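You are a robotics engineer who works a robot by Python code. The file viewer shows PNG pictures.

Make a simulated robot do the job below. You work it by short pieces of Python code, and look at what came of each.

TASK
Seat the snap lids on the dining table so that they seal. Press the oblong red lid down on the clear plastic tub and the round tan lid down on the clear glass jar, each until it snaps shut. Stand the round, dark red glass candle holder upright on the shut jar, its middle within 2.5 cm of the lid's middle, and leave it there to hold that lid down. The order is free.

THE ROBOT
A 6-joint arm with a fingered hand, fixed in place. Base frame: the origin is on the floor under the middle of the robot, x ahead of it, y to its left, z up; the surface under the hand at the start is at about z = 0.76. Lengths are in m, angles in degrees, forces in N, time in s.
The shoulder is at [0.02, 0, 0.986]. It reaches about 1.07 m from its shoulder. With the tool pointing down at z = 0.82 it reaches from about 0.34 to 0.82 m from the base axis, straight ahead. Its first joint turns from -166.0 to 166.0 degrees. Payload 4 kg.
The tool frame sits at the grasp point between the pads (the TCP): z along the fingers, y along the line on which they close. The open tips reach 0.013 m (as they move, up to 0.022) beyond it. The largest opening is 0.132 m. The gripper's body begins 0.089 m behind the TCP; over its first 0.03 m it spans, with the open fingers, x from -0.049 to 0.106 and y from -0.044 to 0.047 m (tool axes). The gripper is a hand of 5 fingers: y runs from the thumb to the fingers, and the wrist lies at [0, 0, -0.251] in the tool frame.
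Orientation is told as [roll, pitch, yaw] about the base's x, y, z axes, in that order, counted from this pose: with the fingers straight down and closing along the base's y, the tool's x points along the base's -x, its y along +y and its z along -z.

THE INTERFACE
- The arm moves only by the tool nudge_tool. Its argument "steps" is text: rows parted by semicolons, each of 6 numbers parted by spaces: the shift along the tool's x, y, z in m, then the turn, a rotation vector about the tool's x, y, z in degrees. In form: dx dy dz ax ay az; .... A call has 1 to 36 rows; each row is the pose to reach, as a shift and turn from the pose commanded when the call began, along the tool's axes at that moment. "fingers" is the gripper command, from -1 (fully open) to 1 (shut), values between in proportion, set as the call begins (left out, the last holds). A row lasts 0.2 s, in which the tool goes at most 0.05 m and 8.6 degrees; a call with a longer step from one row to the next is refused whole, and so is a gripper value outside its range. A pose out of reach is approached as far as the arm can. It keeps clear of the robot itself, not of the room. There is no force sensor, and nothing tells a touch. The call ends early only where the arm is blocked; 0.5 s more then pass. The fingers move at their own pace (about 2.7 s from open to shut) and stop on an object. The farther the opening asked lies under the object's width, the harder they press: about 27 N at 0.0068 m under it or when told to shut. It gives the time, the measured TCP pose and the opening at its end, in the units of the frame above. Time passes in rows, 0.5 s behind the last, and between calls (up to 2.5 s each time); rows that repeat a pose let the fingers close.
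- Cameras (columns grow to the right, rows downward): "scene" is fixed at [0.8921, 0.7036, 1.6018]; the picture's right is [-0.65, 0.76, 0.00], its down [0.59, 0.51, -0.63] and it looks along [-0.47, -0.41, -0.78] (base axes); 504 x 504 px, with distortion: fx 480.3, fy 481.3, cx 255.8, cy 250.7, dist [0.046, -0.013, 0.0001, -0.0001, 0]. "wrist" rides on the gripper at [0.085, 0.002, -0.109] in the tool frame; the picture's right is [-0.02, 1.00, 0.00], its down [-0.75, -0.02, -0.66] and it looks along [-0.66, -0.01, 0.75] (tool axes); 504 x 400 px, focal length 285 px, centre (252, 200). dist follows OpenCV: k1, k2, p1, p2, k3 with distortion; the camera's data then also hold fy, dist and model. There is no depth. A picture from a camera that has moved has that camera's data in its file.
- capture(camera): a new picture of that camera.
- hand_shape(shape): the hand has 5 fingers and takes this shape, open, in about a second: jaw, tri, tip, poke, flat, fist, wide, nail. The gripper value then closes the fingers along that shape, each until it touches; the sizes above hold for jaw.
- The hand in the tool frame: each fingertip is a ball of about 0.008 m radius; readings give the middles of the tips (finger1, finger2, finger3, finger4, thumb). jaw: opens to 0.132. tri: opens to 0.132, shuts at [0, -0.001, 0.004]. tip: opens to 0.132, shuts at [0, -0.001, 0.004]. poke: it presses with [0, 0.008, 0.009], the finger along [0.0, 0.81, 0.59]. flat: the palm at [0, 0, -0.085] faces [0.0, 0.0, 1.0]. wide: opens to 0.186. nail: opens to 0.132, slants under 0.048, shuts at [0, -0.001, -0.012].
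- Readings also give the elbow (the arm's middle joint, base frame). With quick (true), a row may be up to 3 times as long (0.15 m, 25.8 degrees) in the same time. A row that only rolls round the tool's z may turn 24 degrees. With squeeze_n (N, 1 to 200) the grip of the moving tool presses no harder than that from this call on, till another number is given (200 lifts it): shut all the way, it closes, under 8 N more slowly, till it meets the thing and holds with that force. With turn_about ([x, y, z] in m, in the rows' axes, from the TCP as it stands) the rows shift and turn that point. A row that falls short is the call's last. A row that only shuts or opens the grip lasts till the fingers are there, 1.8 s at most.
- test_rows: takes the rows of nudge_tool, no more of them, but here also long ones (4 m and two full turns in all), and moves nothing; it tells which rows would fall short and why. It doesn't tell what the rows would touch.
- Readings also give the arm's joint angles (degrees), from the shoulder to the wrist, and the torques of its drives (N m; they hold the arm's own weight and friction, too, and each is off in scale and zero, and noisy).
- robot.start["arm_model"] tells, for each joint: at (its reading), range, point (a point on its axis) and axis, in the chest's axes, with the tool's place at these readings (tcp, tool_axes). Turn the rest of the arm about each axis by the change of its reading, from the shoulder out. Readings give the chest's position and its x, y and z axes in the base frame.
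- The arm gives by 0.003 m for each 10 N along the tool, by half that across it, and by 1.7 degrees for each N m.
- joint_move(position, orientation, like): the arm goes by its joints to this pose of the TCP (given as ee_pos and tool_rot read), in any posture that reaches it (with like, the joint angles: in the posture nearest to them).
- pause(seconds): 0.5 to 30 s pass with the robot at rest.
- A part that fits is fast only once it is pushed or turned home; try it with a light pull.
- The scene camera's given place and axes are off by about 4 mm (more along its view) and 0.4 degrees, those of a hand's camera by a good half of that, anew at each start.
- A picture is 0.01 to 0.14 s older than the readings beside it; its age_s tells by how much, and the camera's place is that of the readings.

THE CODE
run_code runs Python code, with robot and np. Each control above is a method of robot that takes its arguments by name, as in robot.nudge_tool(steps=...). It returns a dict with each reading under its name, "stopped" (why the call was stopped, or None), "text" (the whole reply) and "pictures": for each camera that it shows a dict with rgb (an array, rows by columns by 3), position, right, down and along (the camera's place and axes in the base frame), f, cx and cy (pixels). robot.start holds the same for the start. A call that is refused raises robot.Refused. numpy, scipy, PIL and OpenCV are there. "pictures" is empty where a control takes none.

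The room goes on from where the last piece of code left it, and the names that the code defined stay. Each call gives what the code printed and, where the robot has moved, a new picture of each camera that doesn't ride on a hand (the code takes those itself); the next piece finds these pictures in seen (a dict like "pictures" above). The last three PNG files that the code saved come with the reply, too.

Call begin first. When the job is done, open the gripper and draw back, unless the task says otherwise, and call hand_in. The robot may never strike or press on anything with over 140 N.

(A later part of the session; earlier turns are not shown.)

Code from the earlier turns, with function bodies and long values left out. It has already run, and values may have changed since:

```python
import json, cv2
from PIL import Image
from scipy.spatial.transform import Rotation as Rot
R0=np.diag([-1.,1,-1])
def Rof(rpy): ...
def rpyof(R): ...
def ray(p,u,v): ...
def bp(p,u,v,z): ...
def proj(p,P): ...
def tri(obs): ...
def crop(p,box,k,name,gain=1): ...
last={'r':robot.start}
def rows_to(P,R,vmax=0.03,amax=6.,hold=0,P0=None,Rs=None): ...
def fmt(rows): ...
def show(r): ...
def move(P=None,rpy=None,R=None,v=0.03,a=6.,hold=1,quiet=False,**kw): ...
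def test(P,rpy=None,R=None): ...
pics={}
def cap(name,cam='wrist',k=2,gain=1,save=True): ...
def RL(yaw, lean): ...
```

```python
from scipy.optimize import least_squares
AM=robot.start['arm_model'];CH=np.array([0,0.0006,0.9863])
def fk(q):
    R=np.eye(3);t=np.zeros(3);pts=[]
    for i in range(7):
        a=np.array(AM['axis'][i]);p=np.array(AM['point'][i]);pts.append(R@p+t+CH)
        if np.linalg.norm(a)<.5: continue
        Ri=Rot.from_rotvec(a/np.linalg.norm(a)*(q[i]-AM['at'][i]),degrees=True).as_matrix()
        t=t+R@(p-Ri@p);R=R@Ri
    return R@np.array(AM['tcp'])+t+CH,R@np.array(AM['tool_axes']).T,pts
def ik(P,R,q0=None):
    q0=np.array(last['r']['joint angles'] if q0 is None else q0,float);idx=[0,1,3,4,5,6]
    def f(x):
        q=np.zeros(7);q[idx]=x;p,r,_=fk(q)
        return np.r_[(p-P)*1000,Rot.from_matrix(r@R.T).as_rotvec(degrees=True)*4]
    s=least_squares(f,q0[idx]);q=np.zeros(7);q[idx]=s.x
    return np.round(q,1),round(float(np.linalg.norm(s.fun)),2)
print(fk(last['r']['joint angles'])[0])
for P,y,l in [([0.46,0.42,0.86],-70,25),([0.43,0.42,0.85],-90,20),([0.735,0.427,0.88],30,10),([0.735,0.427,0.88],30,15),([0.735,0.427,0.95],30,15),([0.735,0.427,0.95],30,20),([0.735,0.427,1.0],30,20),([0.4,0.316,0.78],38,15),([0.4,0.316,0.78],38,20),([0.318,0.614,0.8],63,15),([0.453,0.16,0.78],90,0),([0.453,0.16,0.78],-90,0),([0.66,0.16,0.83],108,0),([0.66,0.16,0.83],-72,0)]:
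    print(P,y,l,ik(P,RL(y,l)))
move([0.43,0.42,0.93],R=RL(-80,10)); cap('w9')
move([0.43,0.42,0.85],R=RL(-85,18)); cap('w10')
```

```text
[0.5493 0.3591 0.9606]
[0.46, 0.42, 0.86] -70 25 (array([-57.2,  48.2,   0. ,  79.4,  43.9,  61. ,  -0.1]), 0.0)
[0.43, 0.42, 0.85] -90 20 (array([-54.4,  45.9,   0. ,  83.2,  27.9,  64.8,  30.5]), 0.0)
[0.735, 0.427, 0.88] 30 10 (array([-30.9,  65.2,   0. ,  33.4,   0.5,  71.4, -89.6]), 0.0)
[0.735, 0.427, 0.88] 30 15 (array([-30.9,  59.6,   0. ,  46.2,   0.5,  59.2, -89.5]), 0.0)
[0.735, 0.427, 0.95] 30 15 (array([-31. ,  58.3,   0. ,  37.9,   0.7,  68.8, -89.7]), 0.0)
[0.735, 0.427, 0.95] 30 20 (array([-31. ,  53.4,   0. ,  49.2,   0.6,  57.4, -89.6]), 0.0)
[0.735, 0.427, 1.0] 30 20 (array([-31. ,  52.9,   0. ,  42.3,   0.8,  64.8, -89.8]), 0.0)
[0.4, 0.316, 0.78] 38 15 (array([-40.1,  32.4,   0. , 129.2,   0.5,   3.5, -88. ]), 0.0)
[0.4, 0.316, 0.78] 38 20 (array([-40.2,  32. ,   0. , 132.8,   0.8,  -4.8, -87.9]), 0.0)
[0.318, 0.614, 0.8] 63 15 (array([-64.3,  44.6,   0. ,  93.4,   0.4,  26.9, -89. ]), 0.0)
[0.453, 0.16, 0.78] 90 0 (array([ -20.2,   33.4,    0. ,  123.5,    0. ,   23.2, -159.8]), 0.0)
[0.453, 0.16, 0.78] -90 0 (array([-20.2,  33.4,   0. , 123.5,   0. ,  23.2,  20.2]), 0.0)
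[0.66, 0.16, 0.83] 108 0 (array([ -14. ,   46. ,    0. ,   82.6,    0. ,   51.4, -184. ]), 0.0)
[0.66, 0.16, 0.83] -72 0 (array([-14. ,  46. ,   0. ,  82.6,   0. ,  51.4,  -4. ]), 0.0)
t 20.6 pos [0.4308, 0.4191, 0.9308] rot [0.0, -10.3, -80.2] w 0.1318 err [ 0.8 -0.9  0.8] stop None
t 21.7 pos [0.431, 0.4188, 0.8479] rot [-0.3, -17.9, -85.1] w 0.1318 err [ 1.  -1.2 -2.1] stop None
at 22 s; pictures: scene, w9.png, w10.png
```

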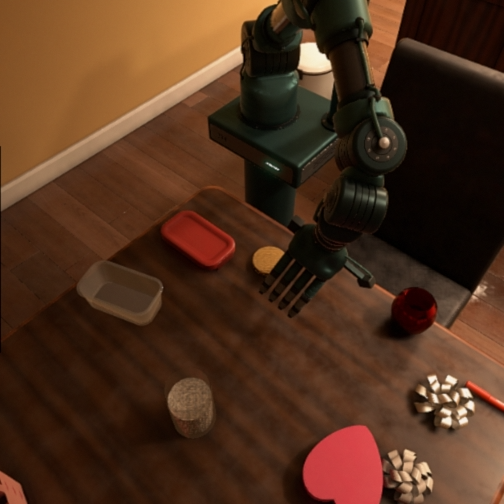

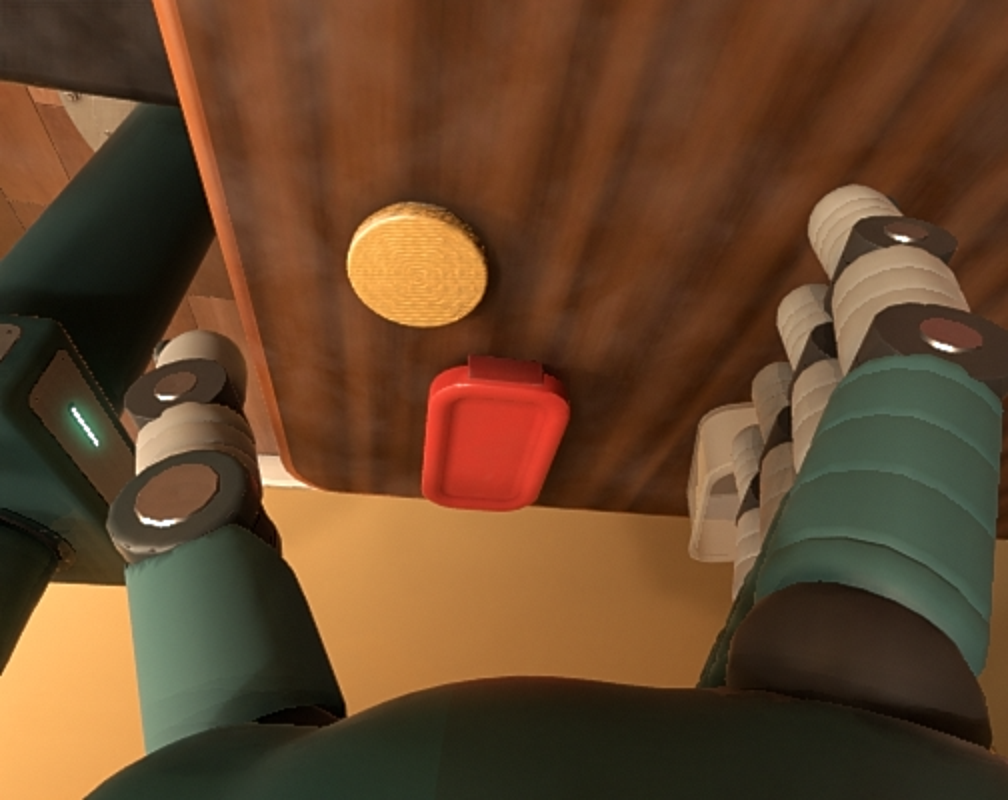

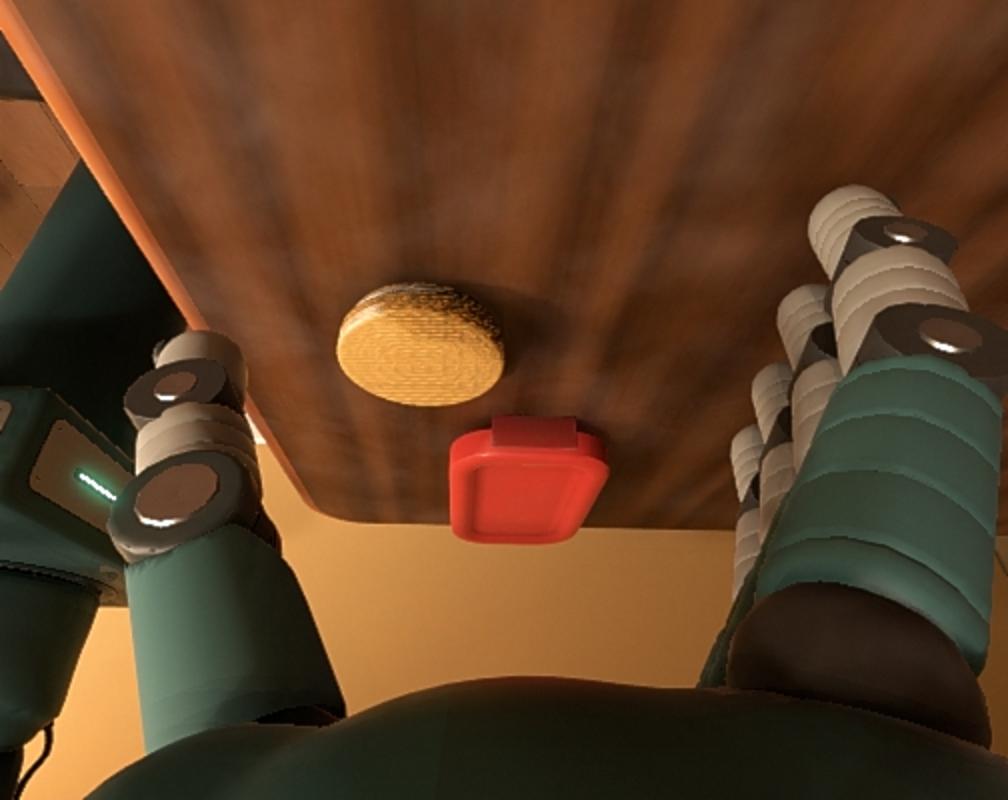

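```python
move([0.42,0.39,0.815],R=RL(-85,24)); cap('w11',save=False)
crop(pics['w11'],(140,110,340,300),6,'a.png',1.5)
move([0.42,0.39,0.90],R=RL(-85,10))
move([0.45,0.25,0.87],R=RL(-90,0)); cap('w12')
move([0.41,0.30,0.87],R=RL(-120,-10)); cap('w13')
```

```text
t 22.6 pos [0.4196, 0.389, 0.816] rot [0.2, -23.7, -85.2] w 0.1318 err [-0.4 -1.   1. ] stop None
t 23.8 pos [0.4179, 0.3903, 0.9014] rot [0.1, -9.8, -84.9] w 0.1318 err [-2.1  0.3  1.4] stop None
t 25.2 pos [0.4479, 0.2495, 0.8686] rot [-0.2, 0.1, -90.2] w 0.1318 err [-2.1 -0.5 -1.4] stop None
t 26.9 pos [0.4096, 0.299, 0.8707] rot [-0.1, 10.0, -120.2] w 0.1318 err [-0.4 -1.   0.7] stop None
at 27 s; pictures: scene, a.png, w12.png, w13.png
```

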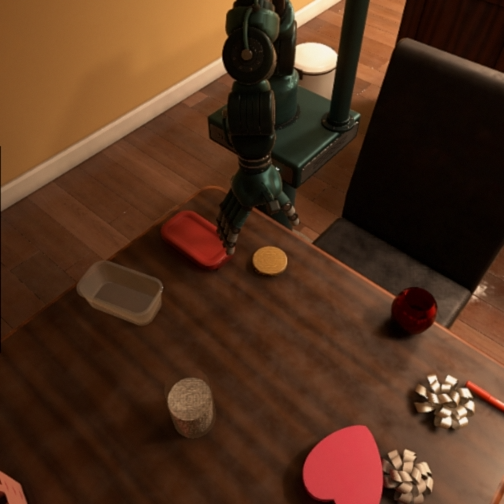

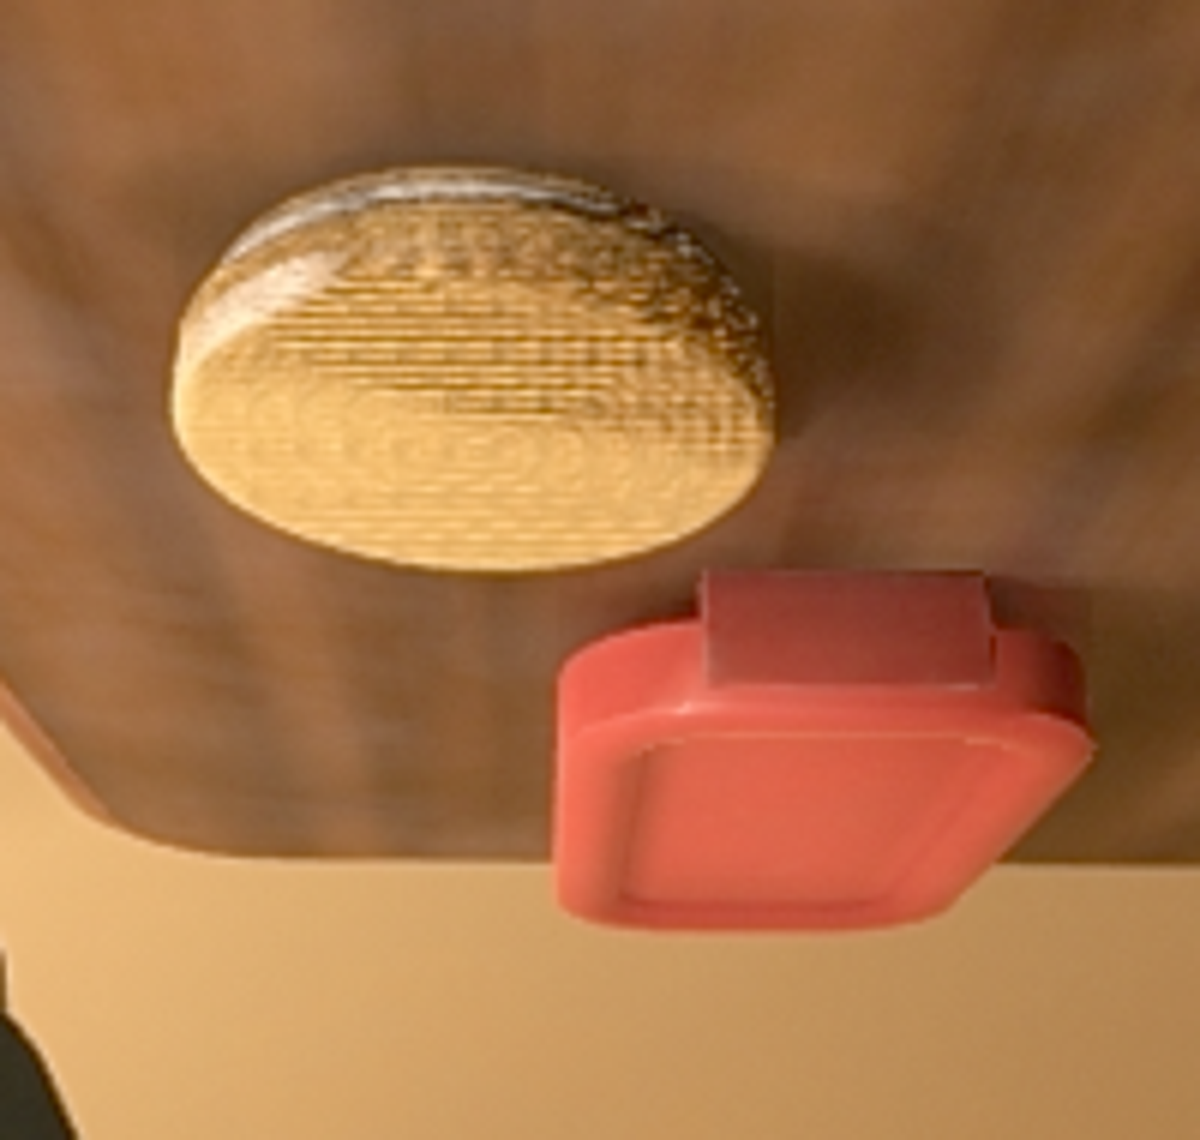

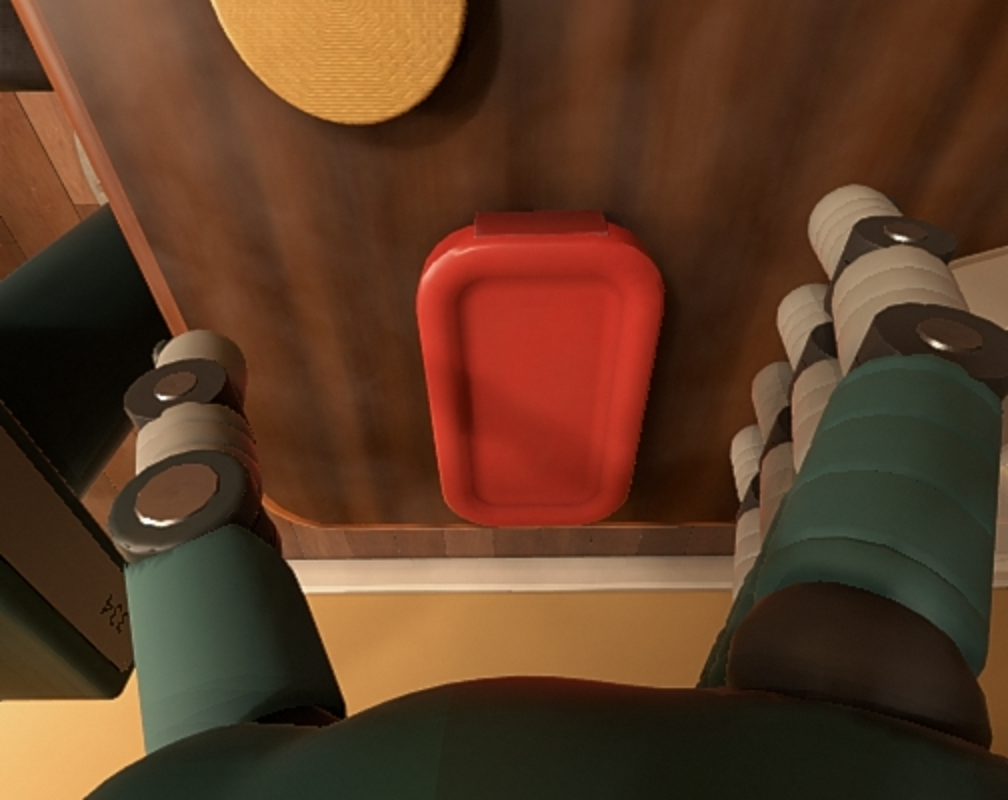

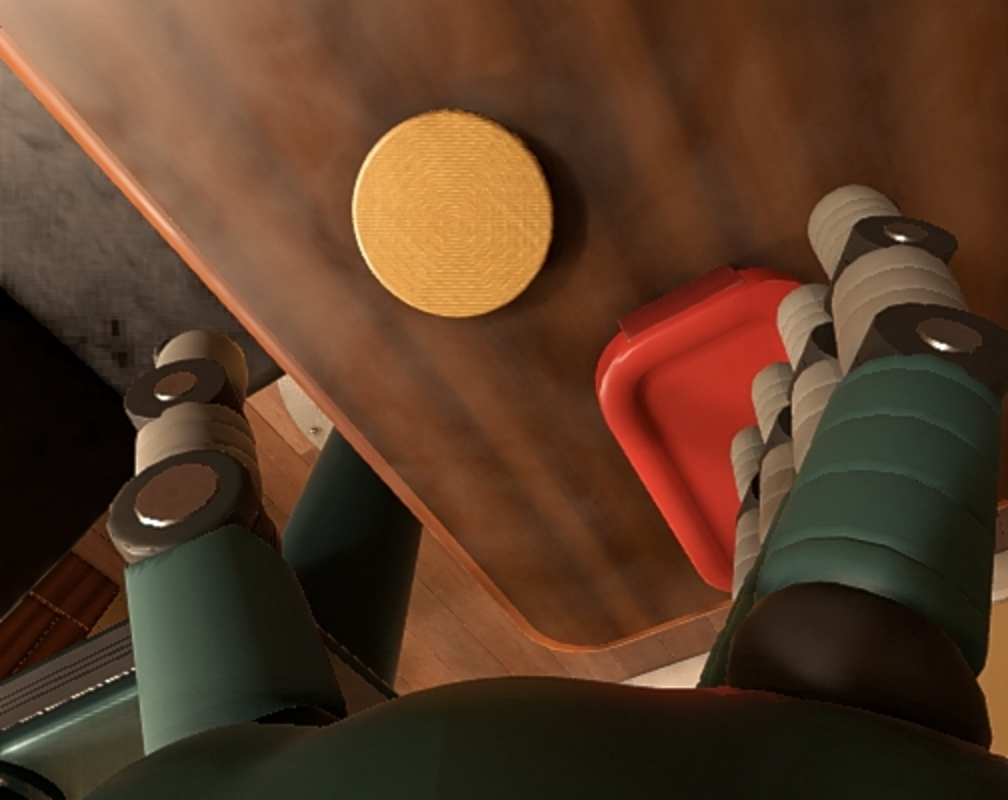

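```python
move([0.45,0.30,0.93],R=RL(-90,0))
move([0.64,0.22,0.92],R=RL(-72,0)); cap('w14',gain=1.2)
move([0.48,0.40,0.97],R=RL(0,0))
move([0.35,0.55,0.95],R=RL(100,0)); cap('w15',gain=1.4)
move([0.31,0.50,0.87],R=RL(85,20)); cap('w16',gain=1.4)
```

```text
t 28.6 pos [0.4493, 0.2996, 0.9312] rot [0.2, 0.1, -90.1] w 0.1318 err [-0.7 -0.4  1.2] stop None
t 30.7 pos [0.6389, 0.2181, 0.9204] rot [0.0, -0.1, -72.0] w 0.1318 err [-1.1 -1.9  0.4] stop None
t 33.4 pos [0.4807, 0.4002, 0.9707] rot [0.1, -0.2, 0.1] w 0.1318 err [0.7 0.2 0.7] stop None
t 37.3 pos [0.3496, 0.5483, 0.951] rot [-0.1, 0.3, 100.0] w 0.1318 err [-0.4 -1.7  1. ] stop None
t 38.7 pos [0.3103, 0.4979, 0.8713] rot [0.1, -20.3, 84.8] w 0.1318 err [ 0.3 -2.1  1.3] stop None
at 39 s; pictures: scene, w14.png, w15.png, w16.png
```

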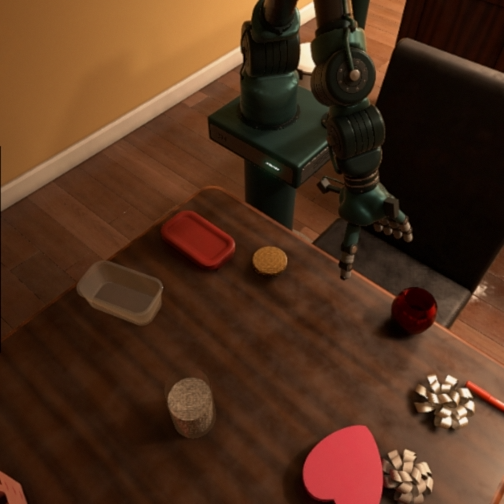

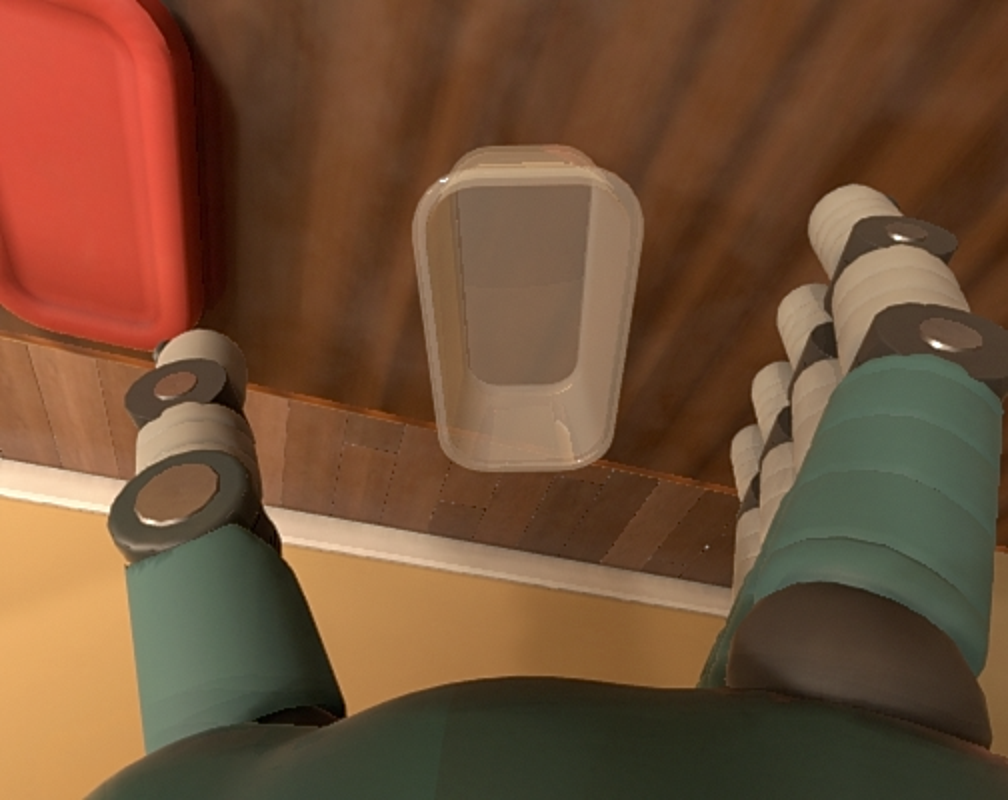

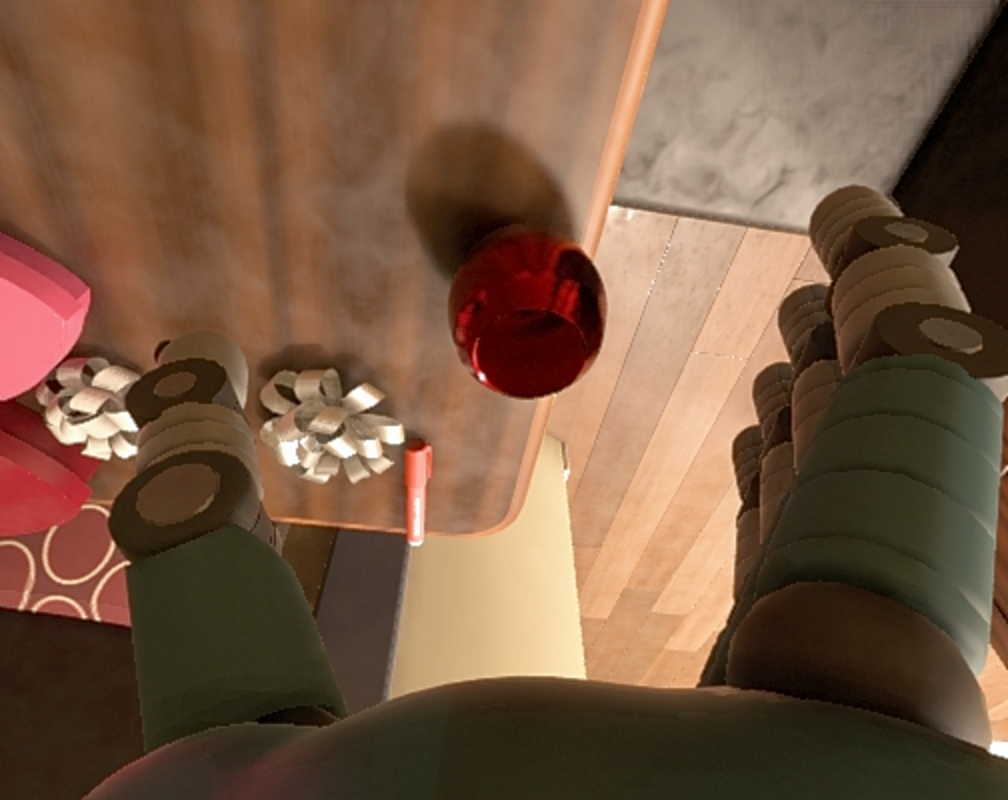

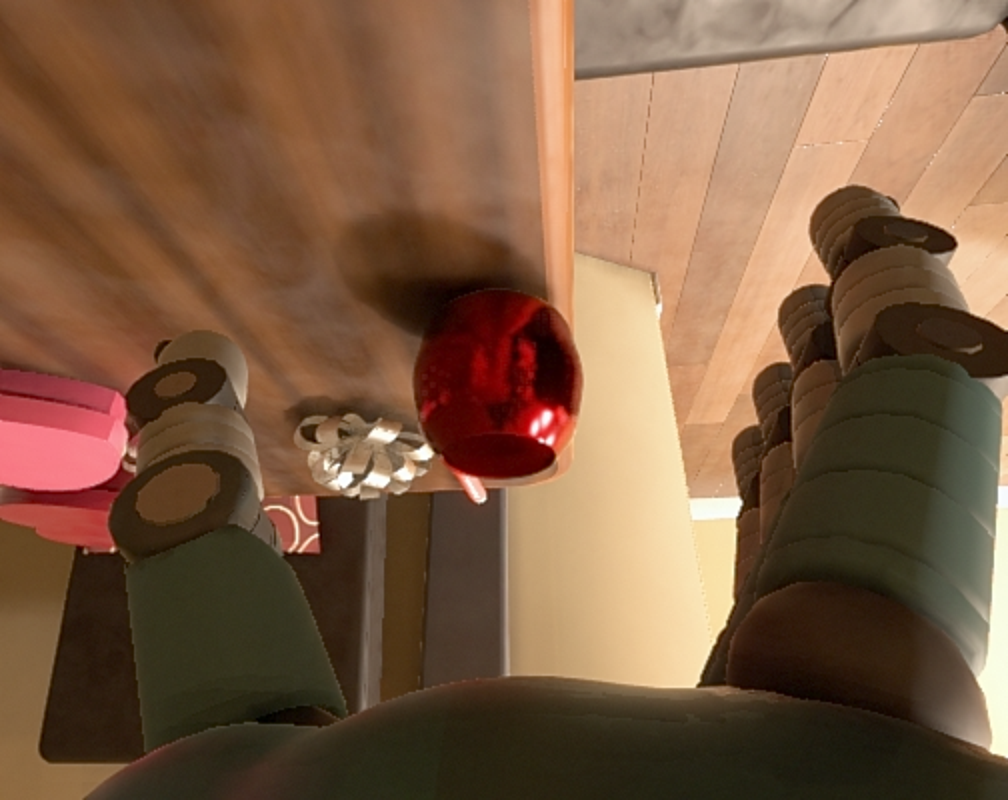

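```python
from scipy.spatial import ConvexHull
from scipy.ndimage import map_coordinates, gaussian_filter
def circ(x,y,z,r,n=72):
    t=np.linspace(0,2*np.pi,n,endpoint=False);return np.c_[x+r*np.cos(t),y+r*np.sin(t),np.full(n,z)]
def rrect(x,y,z,yaw,a,b,rc,n=10):
    P=[]
    for k,(sx,sy) in enumerate([(1,1),(-1,1),(-1,-1),(1,-1)]):
        t=np.linspace(0,np.pi/2,n)+k*np.pi/2
        P.append(np.c_[sx*(a-rc)+rc*np.cos(t),sy*(b-rc)+rc*np.sin(t)])
    P=np.vstack(P);c,s_=np.cos(np.radians(yaw)),np.sin(np.radians(yaw))
    return np.c_[x+c*P[:,0]-s_*P[:,1],y+s_*P[:,0]+c*P[:,1],np.full(len(P),z)]
def corr(p,c):
    B=np.c_[p['right'],p['down'],p['along']];U,_,V=np.linalg.svd(B);B=U@V
    q=dict(p);q['position']=p['position']+B@c[:3]
    B=B@Rot.from_rotvec(c[3:6],degrees=True).as_matrix()
    q['right'],q['down'],q['along']=B.T
    return q
def hull(p,P):
    uv=proj(p,P);return uv[ConvexHull(uv).vertices]
def sdist(H,pts):
    e=np.roll(H,-1,0)-H;n=np.c_[e[:,1],-e[:,0]];n/=np.linalg.norm(n,axis=1)[:,None]+1e-12
    return (pts@n.T-(H*n).sum(1)).max(1)
HM=np.zeros((400,504),np.uint8)
cv2.fillPoly(HM,[np.array([[50,400],[48,255],[58,190],[75,160],[115,160],[128,180],[135,245],[178,345],[250,333],[345,338],[362,280],[362,212],[372,180],[386,140],[402,135],[400,100],[425,87],[455,100],[485,115],[487,150],[504,155],[504,400]])],1)
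def edges(p,H,w=4,step=2.5,mask=None,thr=4):
    im=gaussian_filter(p['rgb'].astype(float),(0.6,0.6,0))
    e=np.roll(H,-1,0)-H;L=np.linalg.norm(e,axis=1);cs=np.r_[0,np.cumsum(L)];out=[]
    for s_ in np.arange(0,cs[-1],step):
        i=np.searchsorted(cs,s_,'right')-1;c=H[i]+e[i]*(s_-cs[i])/L[i];n=np.array([e[i,1],-e[i,0]])/L[i]
        if not(w<c[0]<im.shape[1]-w-1 and w<c[1]<im.shape[0]-w-1): continue
        if mask is not None and mask[int(c[1]),int(c[0])]: continue
        t=np.arange(-w,w+.01,.25);q=c+t[:,None]*n
        v=np.stack([map_coordinates(im[...,k],[q[:,1],q[:,0]],order=1) for k in range(3)],1)
        g=np.linalg.norm(v[4:]-v[:-4],axis=1);j=g.argmax()
        if g[j]<thr or j==0 or j==len(g)-1: continue
        a,b=max(0,j-3),min(len(g),j+4);ww=np.maximum(g[a:b]-.6*g[j],0)
        out.append(c+n*(t[2:-2][a:b]@ww/ww.sum()))
    return np.array(out).reshape(-1,2)
def m_tan(m): x,y,z,r,h=m; return np.vstack([circ(x,y,z,r-.001),circ(x,y,z-.001,r),circ(x,y,z-h,r)])
def m_red(m):
    x,y,z,yaw,a,b,rc,h,fw,fh,fo=m
    c,s_=np.cos(np.radians(yaw)),np.sin(np.radians(yaw))
    F=np.array([[x+c*u-s_*v,y+s_*u+c*v,zz] for u in(-a-fo,a+fo) for v in(-fw,fw) for zz in(z-fh,z-.006)])
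    return np.vstack([rrect(x,y,z,yaw,a-.005,b-.005,rc-.005),rrect(x,y,z-.0012,yaw,a-.0015,b-.0015,rc-.0015),rrect(x,y,z-.004,yaw,a,b,rc),rrect(x,y,z-h,yaw,a,b,rc)])
def m_tub(m):
    x,y,z,yaw,a,b,rc=m;return np.vstack([rrect(x,y,z,yaw,a,b,rc),rrect(x,y,z-.003,yaw,a,b,rc)])
def m_fill(m): return circ(*m)
M={'tan':[.397,.316,.786,.038,.012],'red':[.453,.16,.79,90,.083,.052,.024,.016,.025,.028,.002],'tub':[.662,.157,.822,108,.078,.048,.022],'fill':[.732,.425,.842,.033]}
MF={'tan':m_tan,'red':m_red,'tub':m_tub,'fill':m_fill}
V={'tan':['S0','w1','w2','w9','w13','w10'],'red':['S0','W0','w1','w9','w12'],'tub':['S0','w3','w4','w14'],'fill':['w5','w6','w7','w8','S0']}
CC={'w':np.zeros(6),'s':np.zeros(6)}
def cp(n): return corr(pics[n],CC['s' if 'dist' in pics[n] else 'w'])
def overlay(items,name,sz=380):
    tiles=[]
    for n,curves,pts in items:
        allp=np.vstack(curves);c=(allp.min(0)+allp.max(0))/2;h=(allp.max(0)-allp.min(0)).max()/2*1.2+5;k=sz/(2*h)
        A=np.array([[k,0,sz/2-k*c[0]],[0,k,sz/2-k*c[1]]])
        im=(255*(pics[n]['rgb']/255.)**.75).astype('uint8');t=cv2.warpAffine(im,A,(sz,sz),flags=cv2.INTER_CUBIC)
        for H in curves: cv2.polylines(t,[np.int32(16*(H@A[:,:2].T+A[:,2]))],True,(0,255,0),1,cv2.LINE_AA,4)
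        if pts is not None:
            for q in pts@A[:,:2].T+A[:,2]: cv2.circle(t,(int(q[0]),int(q[1])),1,(0,200,255),-1)
        cv2.putText(t,n,(5,18),0,.6,(255,255,255),1);tiles.append(t)
    nc=min(len(tiles),4 if sz<=400 else 2)
    while len(tiles)%nc: tiles.append(np.zeros_like(tiles[0]))
    Image.fromarray(np.vstack([np.hstack(tiles[i:i+nc]) for i in range(0,len(tiles),nc)])).save(name)
overlay([(n,[hull(cp(n),MF[o](M[o]))],None) for o in V for n in V[o]],'a.png',340)
```

```text
at 39 s; pictures: a.png
```

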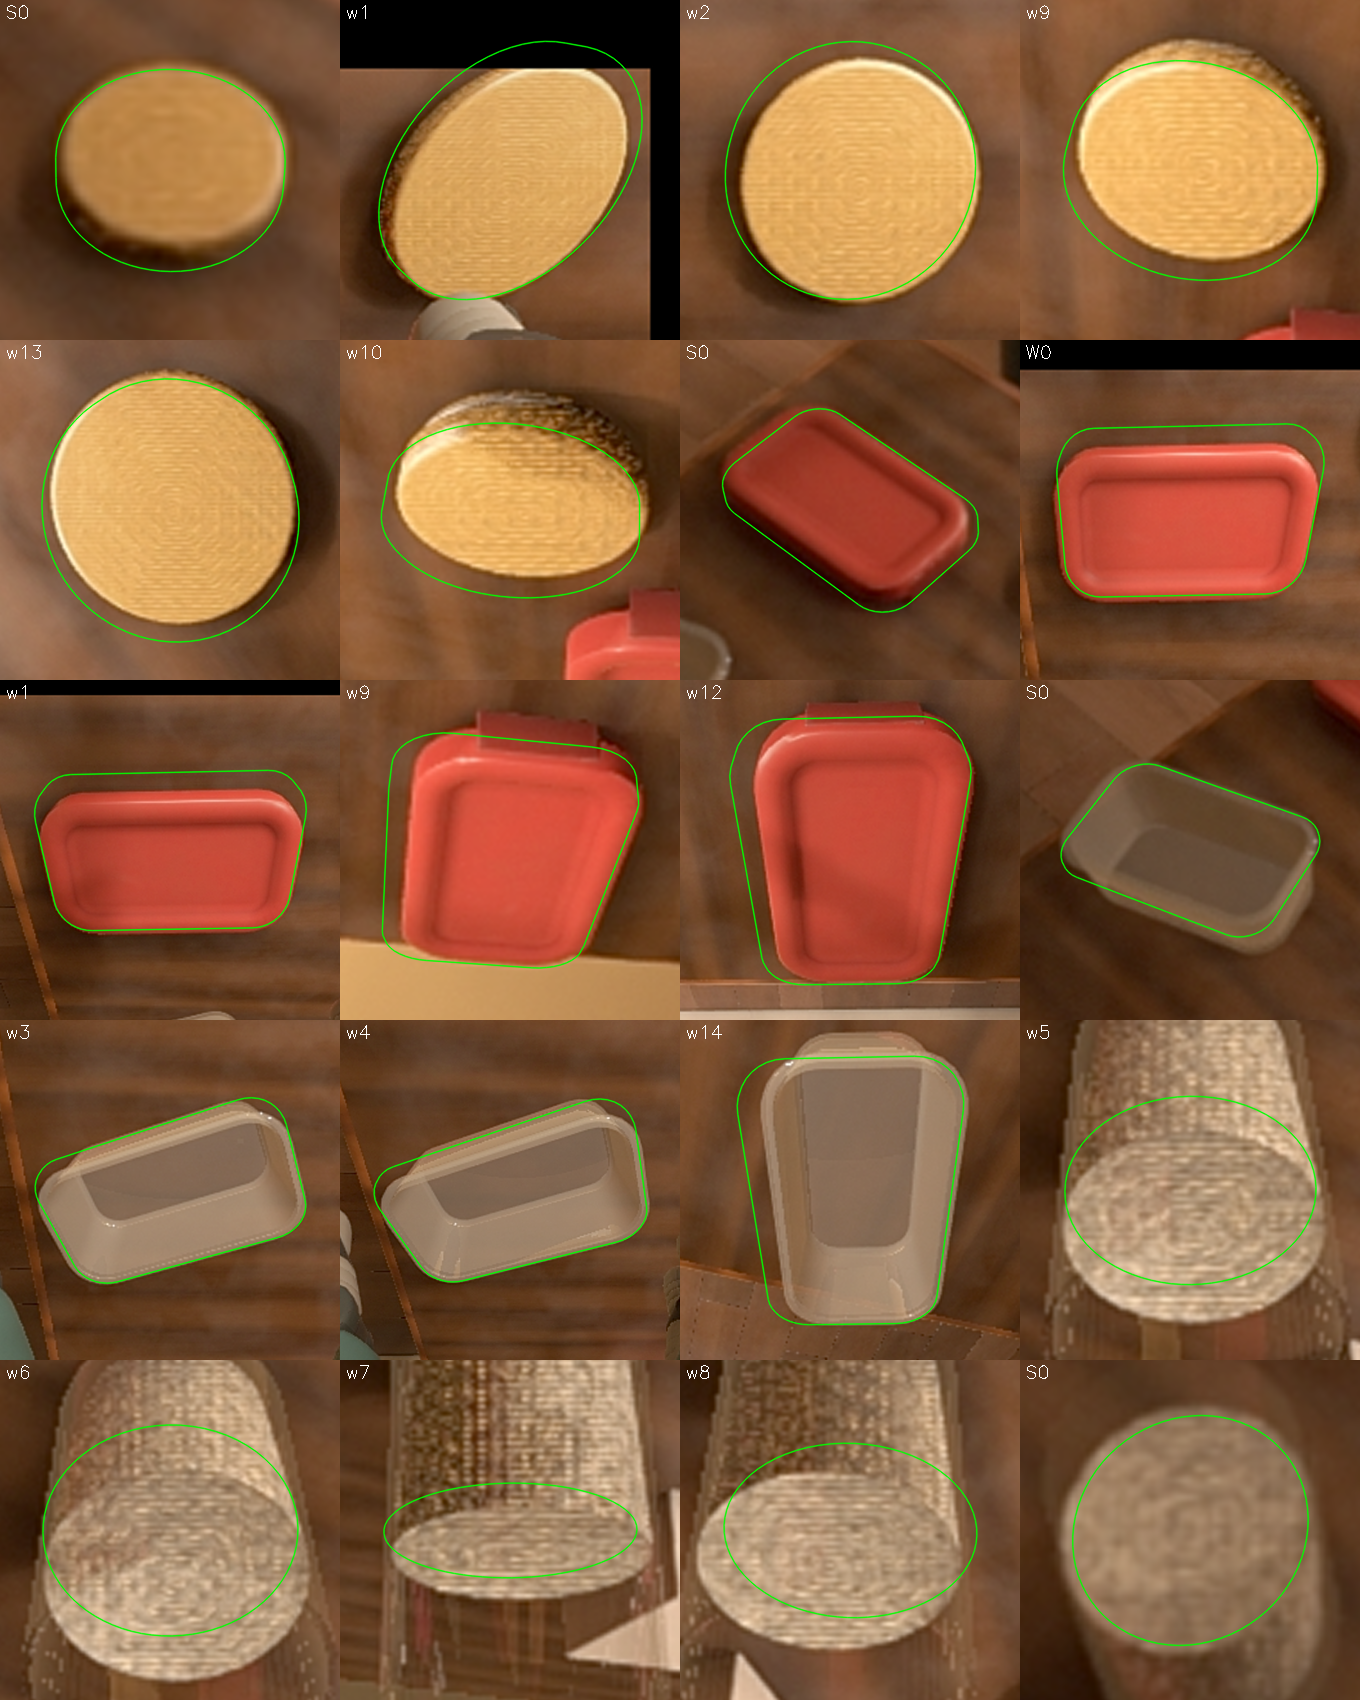

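```python
M={'tan':[.399,.319,.783,.036,.012],'red':[.457,.16,.788,90,.08,.047,.024,.016,.025,.028,.002],'tub':[.667,.157,.821,108,.077,.044,.022],'fill':[.739,.425,.846,.034]}
SC={'tan':[1e-3]*5,'red':[1e-3]*3+[1]+[1e-3]*7,'tub':[1e-3]*3+[1]+[1e-3]*3,'fill':[1e-3]*4}
def fitall(ws,cam=True):
    global E
    for w in ws:
        E={(o,n):edges(pics[n],hull(cp(n),MF[o](M[o])),w=(w if n!='S0' else max(1.75,w/2)),mask=None if n=='S0' else HM) for o in V for n in V[o]}
        keys=list(M)
        def un(x):
            i=0;m={}
            for o in keys: m[o]=np.array(M[o])+x[i:i+len(M[o])]*SC[o];i+=len(M[o])
            cs=np.array([1e-3]*3+[.1]*3)
            return m,{'w':x[i:i+6]*cs,'s':x[i+6:i+12]*cs}
        def f(x):
            m,c=un(x);r=[]
            for (o,n),e in E.items():
                p=corr(pics[n],c['s' if n=='S0' else 'w']);d=sdist(hull(p,MF[o](m[o])),e)
                r.append(np.sign(d)*np.sqrt(np.log1p((d/.6)**2))*.35)
            r.append(x[-12:-6]/(2.0 if cam else .01));r.append(x[-6:]/(3.5 if cam else .01));r.append(x[:-12]*.03)
            return np.concatenate(r)
        x0=np.r_[np.zeros(sum(len(M[o]) for o in keys)),np.r_[CC['w'],CC['s']]/np.tile([1e-3]*3+[.1]*3,2)]
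        s_=least_squares(f,x0,diff_step=None,max_nfev=12)
        m,c=un(s_.x);M.update(m);CC.update(c)
    for o in M: print(o,np.array(M[o]))
    print(CC)
fitall([6,4],cam=False);fitall([3,2,2])
overlay([(n,[hull(cp(n),MF[o](M[o]))],None) for o in V for n in V[o]],'a.png',340)
```

```text
tan [0.3997 0.3192 0.7809 0.0363 0.0036]
red [ 0.4593  0.1596  0.7895 89.9503  0.0835  0.0491  0.0309  0.0104  0.025   0.028   0.002 ]
tub [  0.6681   0.1577   0.8195 107.9013   0.0808   0.0448   0.0258]
fill [0.7404 0.4314 0.8451 0.0351]
{'w': array([ 0.    , -0.    , -0.    ,  0.0001,  0.    , -0.    ]), 's': array([ 0.,  0., -0., -0.,  0.,  0.])}
tan [0.3991 0.32   0.7783 0.0371 0.0018]
red [ 0.4589  0.1591  0.7873 90.0279  0.0837  0.0491  0.0288  0.0145  0.025   0.028   0.002 ]
tub [  0.6683   0.1574   0.8164 108.0071   0.0821   0.0456   0.0261]
fill [0.7408 0.4317 0.8428 0.0356]
{'w': array([-0.0006, -0.0021, -0.0018, -0.1123,  0.1112, -0.049 ]), 's': array([ 0.0003, -0.    ,  0.001 , -0.0519,  0.0229,  0.1002])}
at 39 s; pictures: a.png
```

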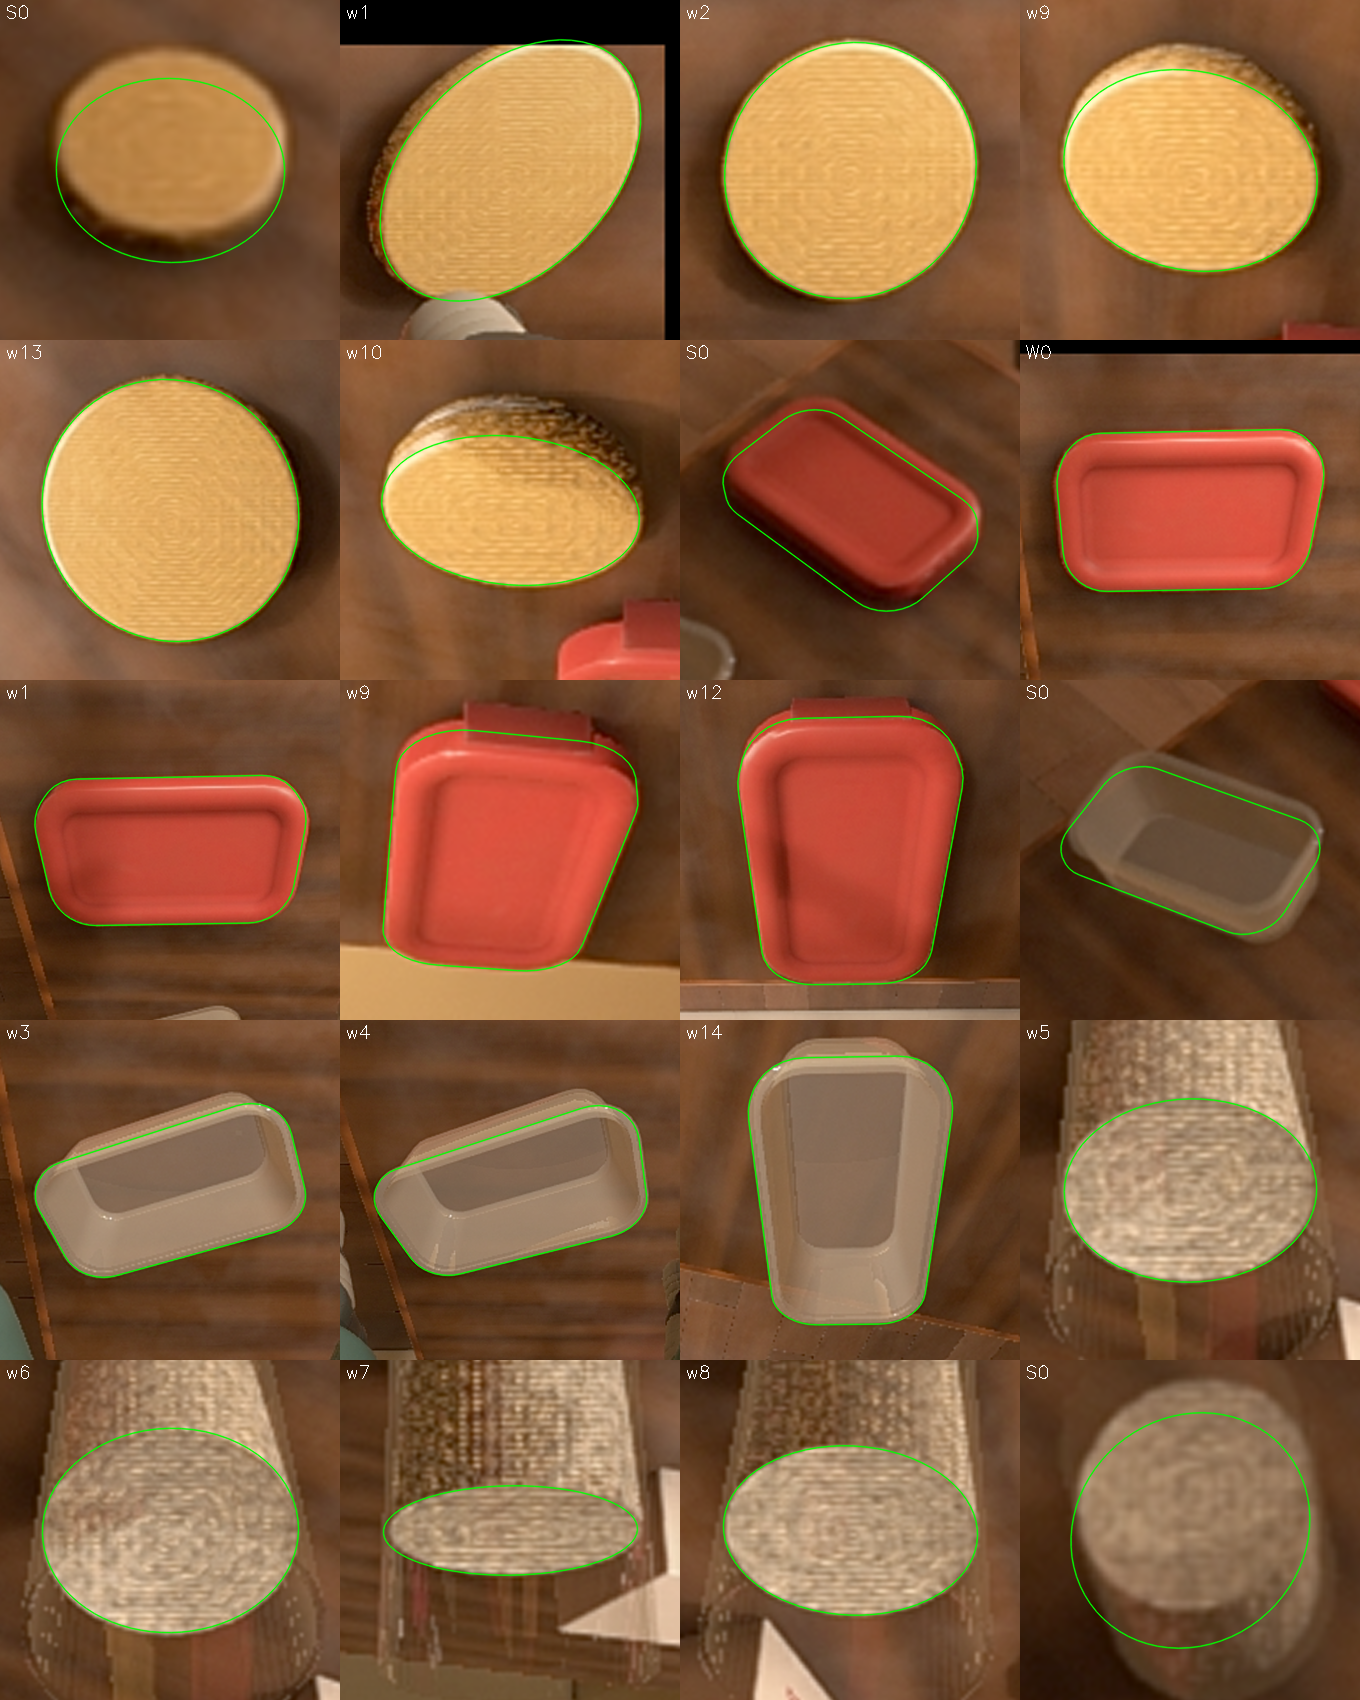

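```python
CC['s']=np.array([0,0.003,0,-0.28,-0.05,0.])
fitall([4,3,2,2])
# flap bottom corners (table height)
def px(u,v,k,x0=0,y0=0): return (x0+(u+.5)/k-.5,y0+(v+.5)/k-.5)
print('flap L',tri([(cp('w11'),*px(703,570,6,140,110)),(cp('w12'),*px(476,212,2)),(cp('w9'),*px(470,355,2))]))
print('flap R',tri([(cp('w11'),*px(982,570,6,140,110)),(cp('w12'),*px(602,210,2)),(cp('w13'),*px(730,266,2))]))
print('flap top L',tri([(cp('w11'),*px(706,686,6,140,110)),(cp('w12'),*px(474,236,2)),(cp('w13'),*px(628,340,2))]))
x,y,z,r=M['fill']
items=[(n,[proj(cp(n),circ(x,y,zz,.0385)) for zz in(.758,.878)],None) for n in ['w5','w6','w7','w8']]
overlay(items,'a.png',700)
x,y,z,r,_=M['tan']
items=[(n,[proj(cp(n),circ(x,y,zz,rr)) for zz,rr in((z,r),(z-.011,r),(.758,.034))],None) for n in ['w11','w10']]
def m_can(m):
    x,y,zc,R,zt,zb,e=m
    return np.vstack([circ(x,y,zz,np.sqrt(max(R*R-((zz-zc)/e)**2,1e-6)),48) for zz in np.linspace(zb,zt,14)])
Mc=[.323,.619,.80,.043,.836,.76,1.15]
items+=[(n,[hull(cp(n),m_can(Mc))],None) for n in ['w15','w16','S0']]+[('S0',[hull(cp('S0'),MF[o](M[o])) for o in M],None)]
overlay(items,'b.png',600)
```

```text
tan [0.3991 0.3199 0.7781 0.0371 0.0018]
red [ 0.459   0.159   0.7868 90.0485  0.0838  0.0491  0.0286  0.0141  0.025   0.028   0.002 ]
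tub [  0.668    0.1579   0.8164 108.0318   0.0825   0.0455   0.0271]
fill [0.7407 0.4317 0.8427 0.0355]
{'w': array([-0.0007, -0.0021, -0.0013, -0.0813,  0.1292, -0.0768]), 's': array([-0.0004,  0.0033, -0.0045, -0.3796, -0.0113, -0.1173])}
flap L (array([0.4349, 0.2459, 0.7605]), [array([0.1, 0.4]), array([0.3, 0.3]), array([-0.2, -0.5])])
flap R (array([0.4843, 0.2434, 0.758 ]), [array([0.5, 0.1]), array([0.2, 1.9]), array([-1.5, -1.1])])
flap top L (array([0.4349, 0.2453, 0.781 ]), [array([-0.1,  0. ]), array([0.2, 0.6]), array([-0.4, -0.5])])
at 39 s; pictures: a.png, b.png
```

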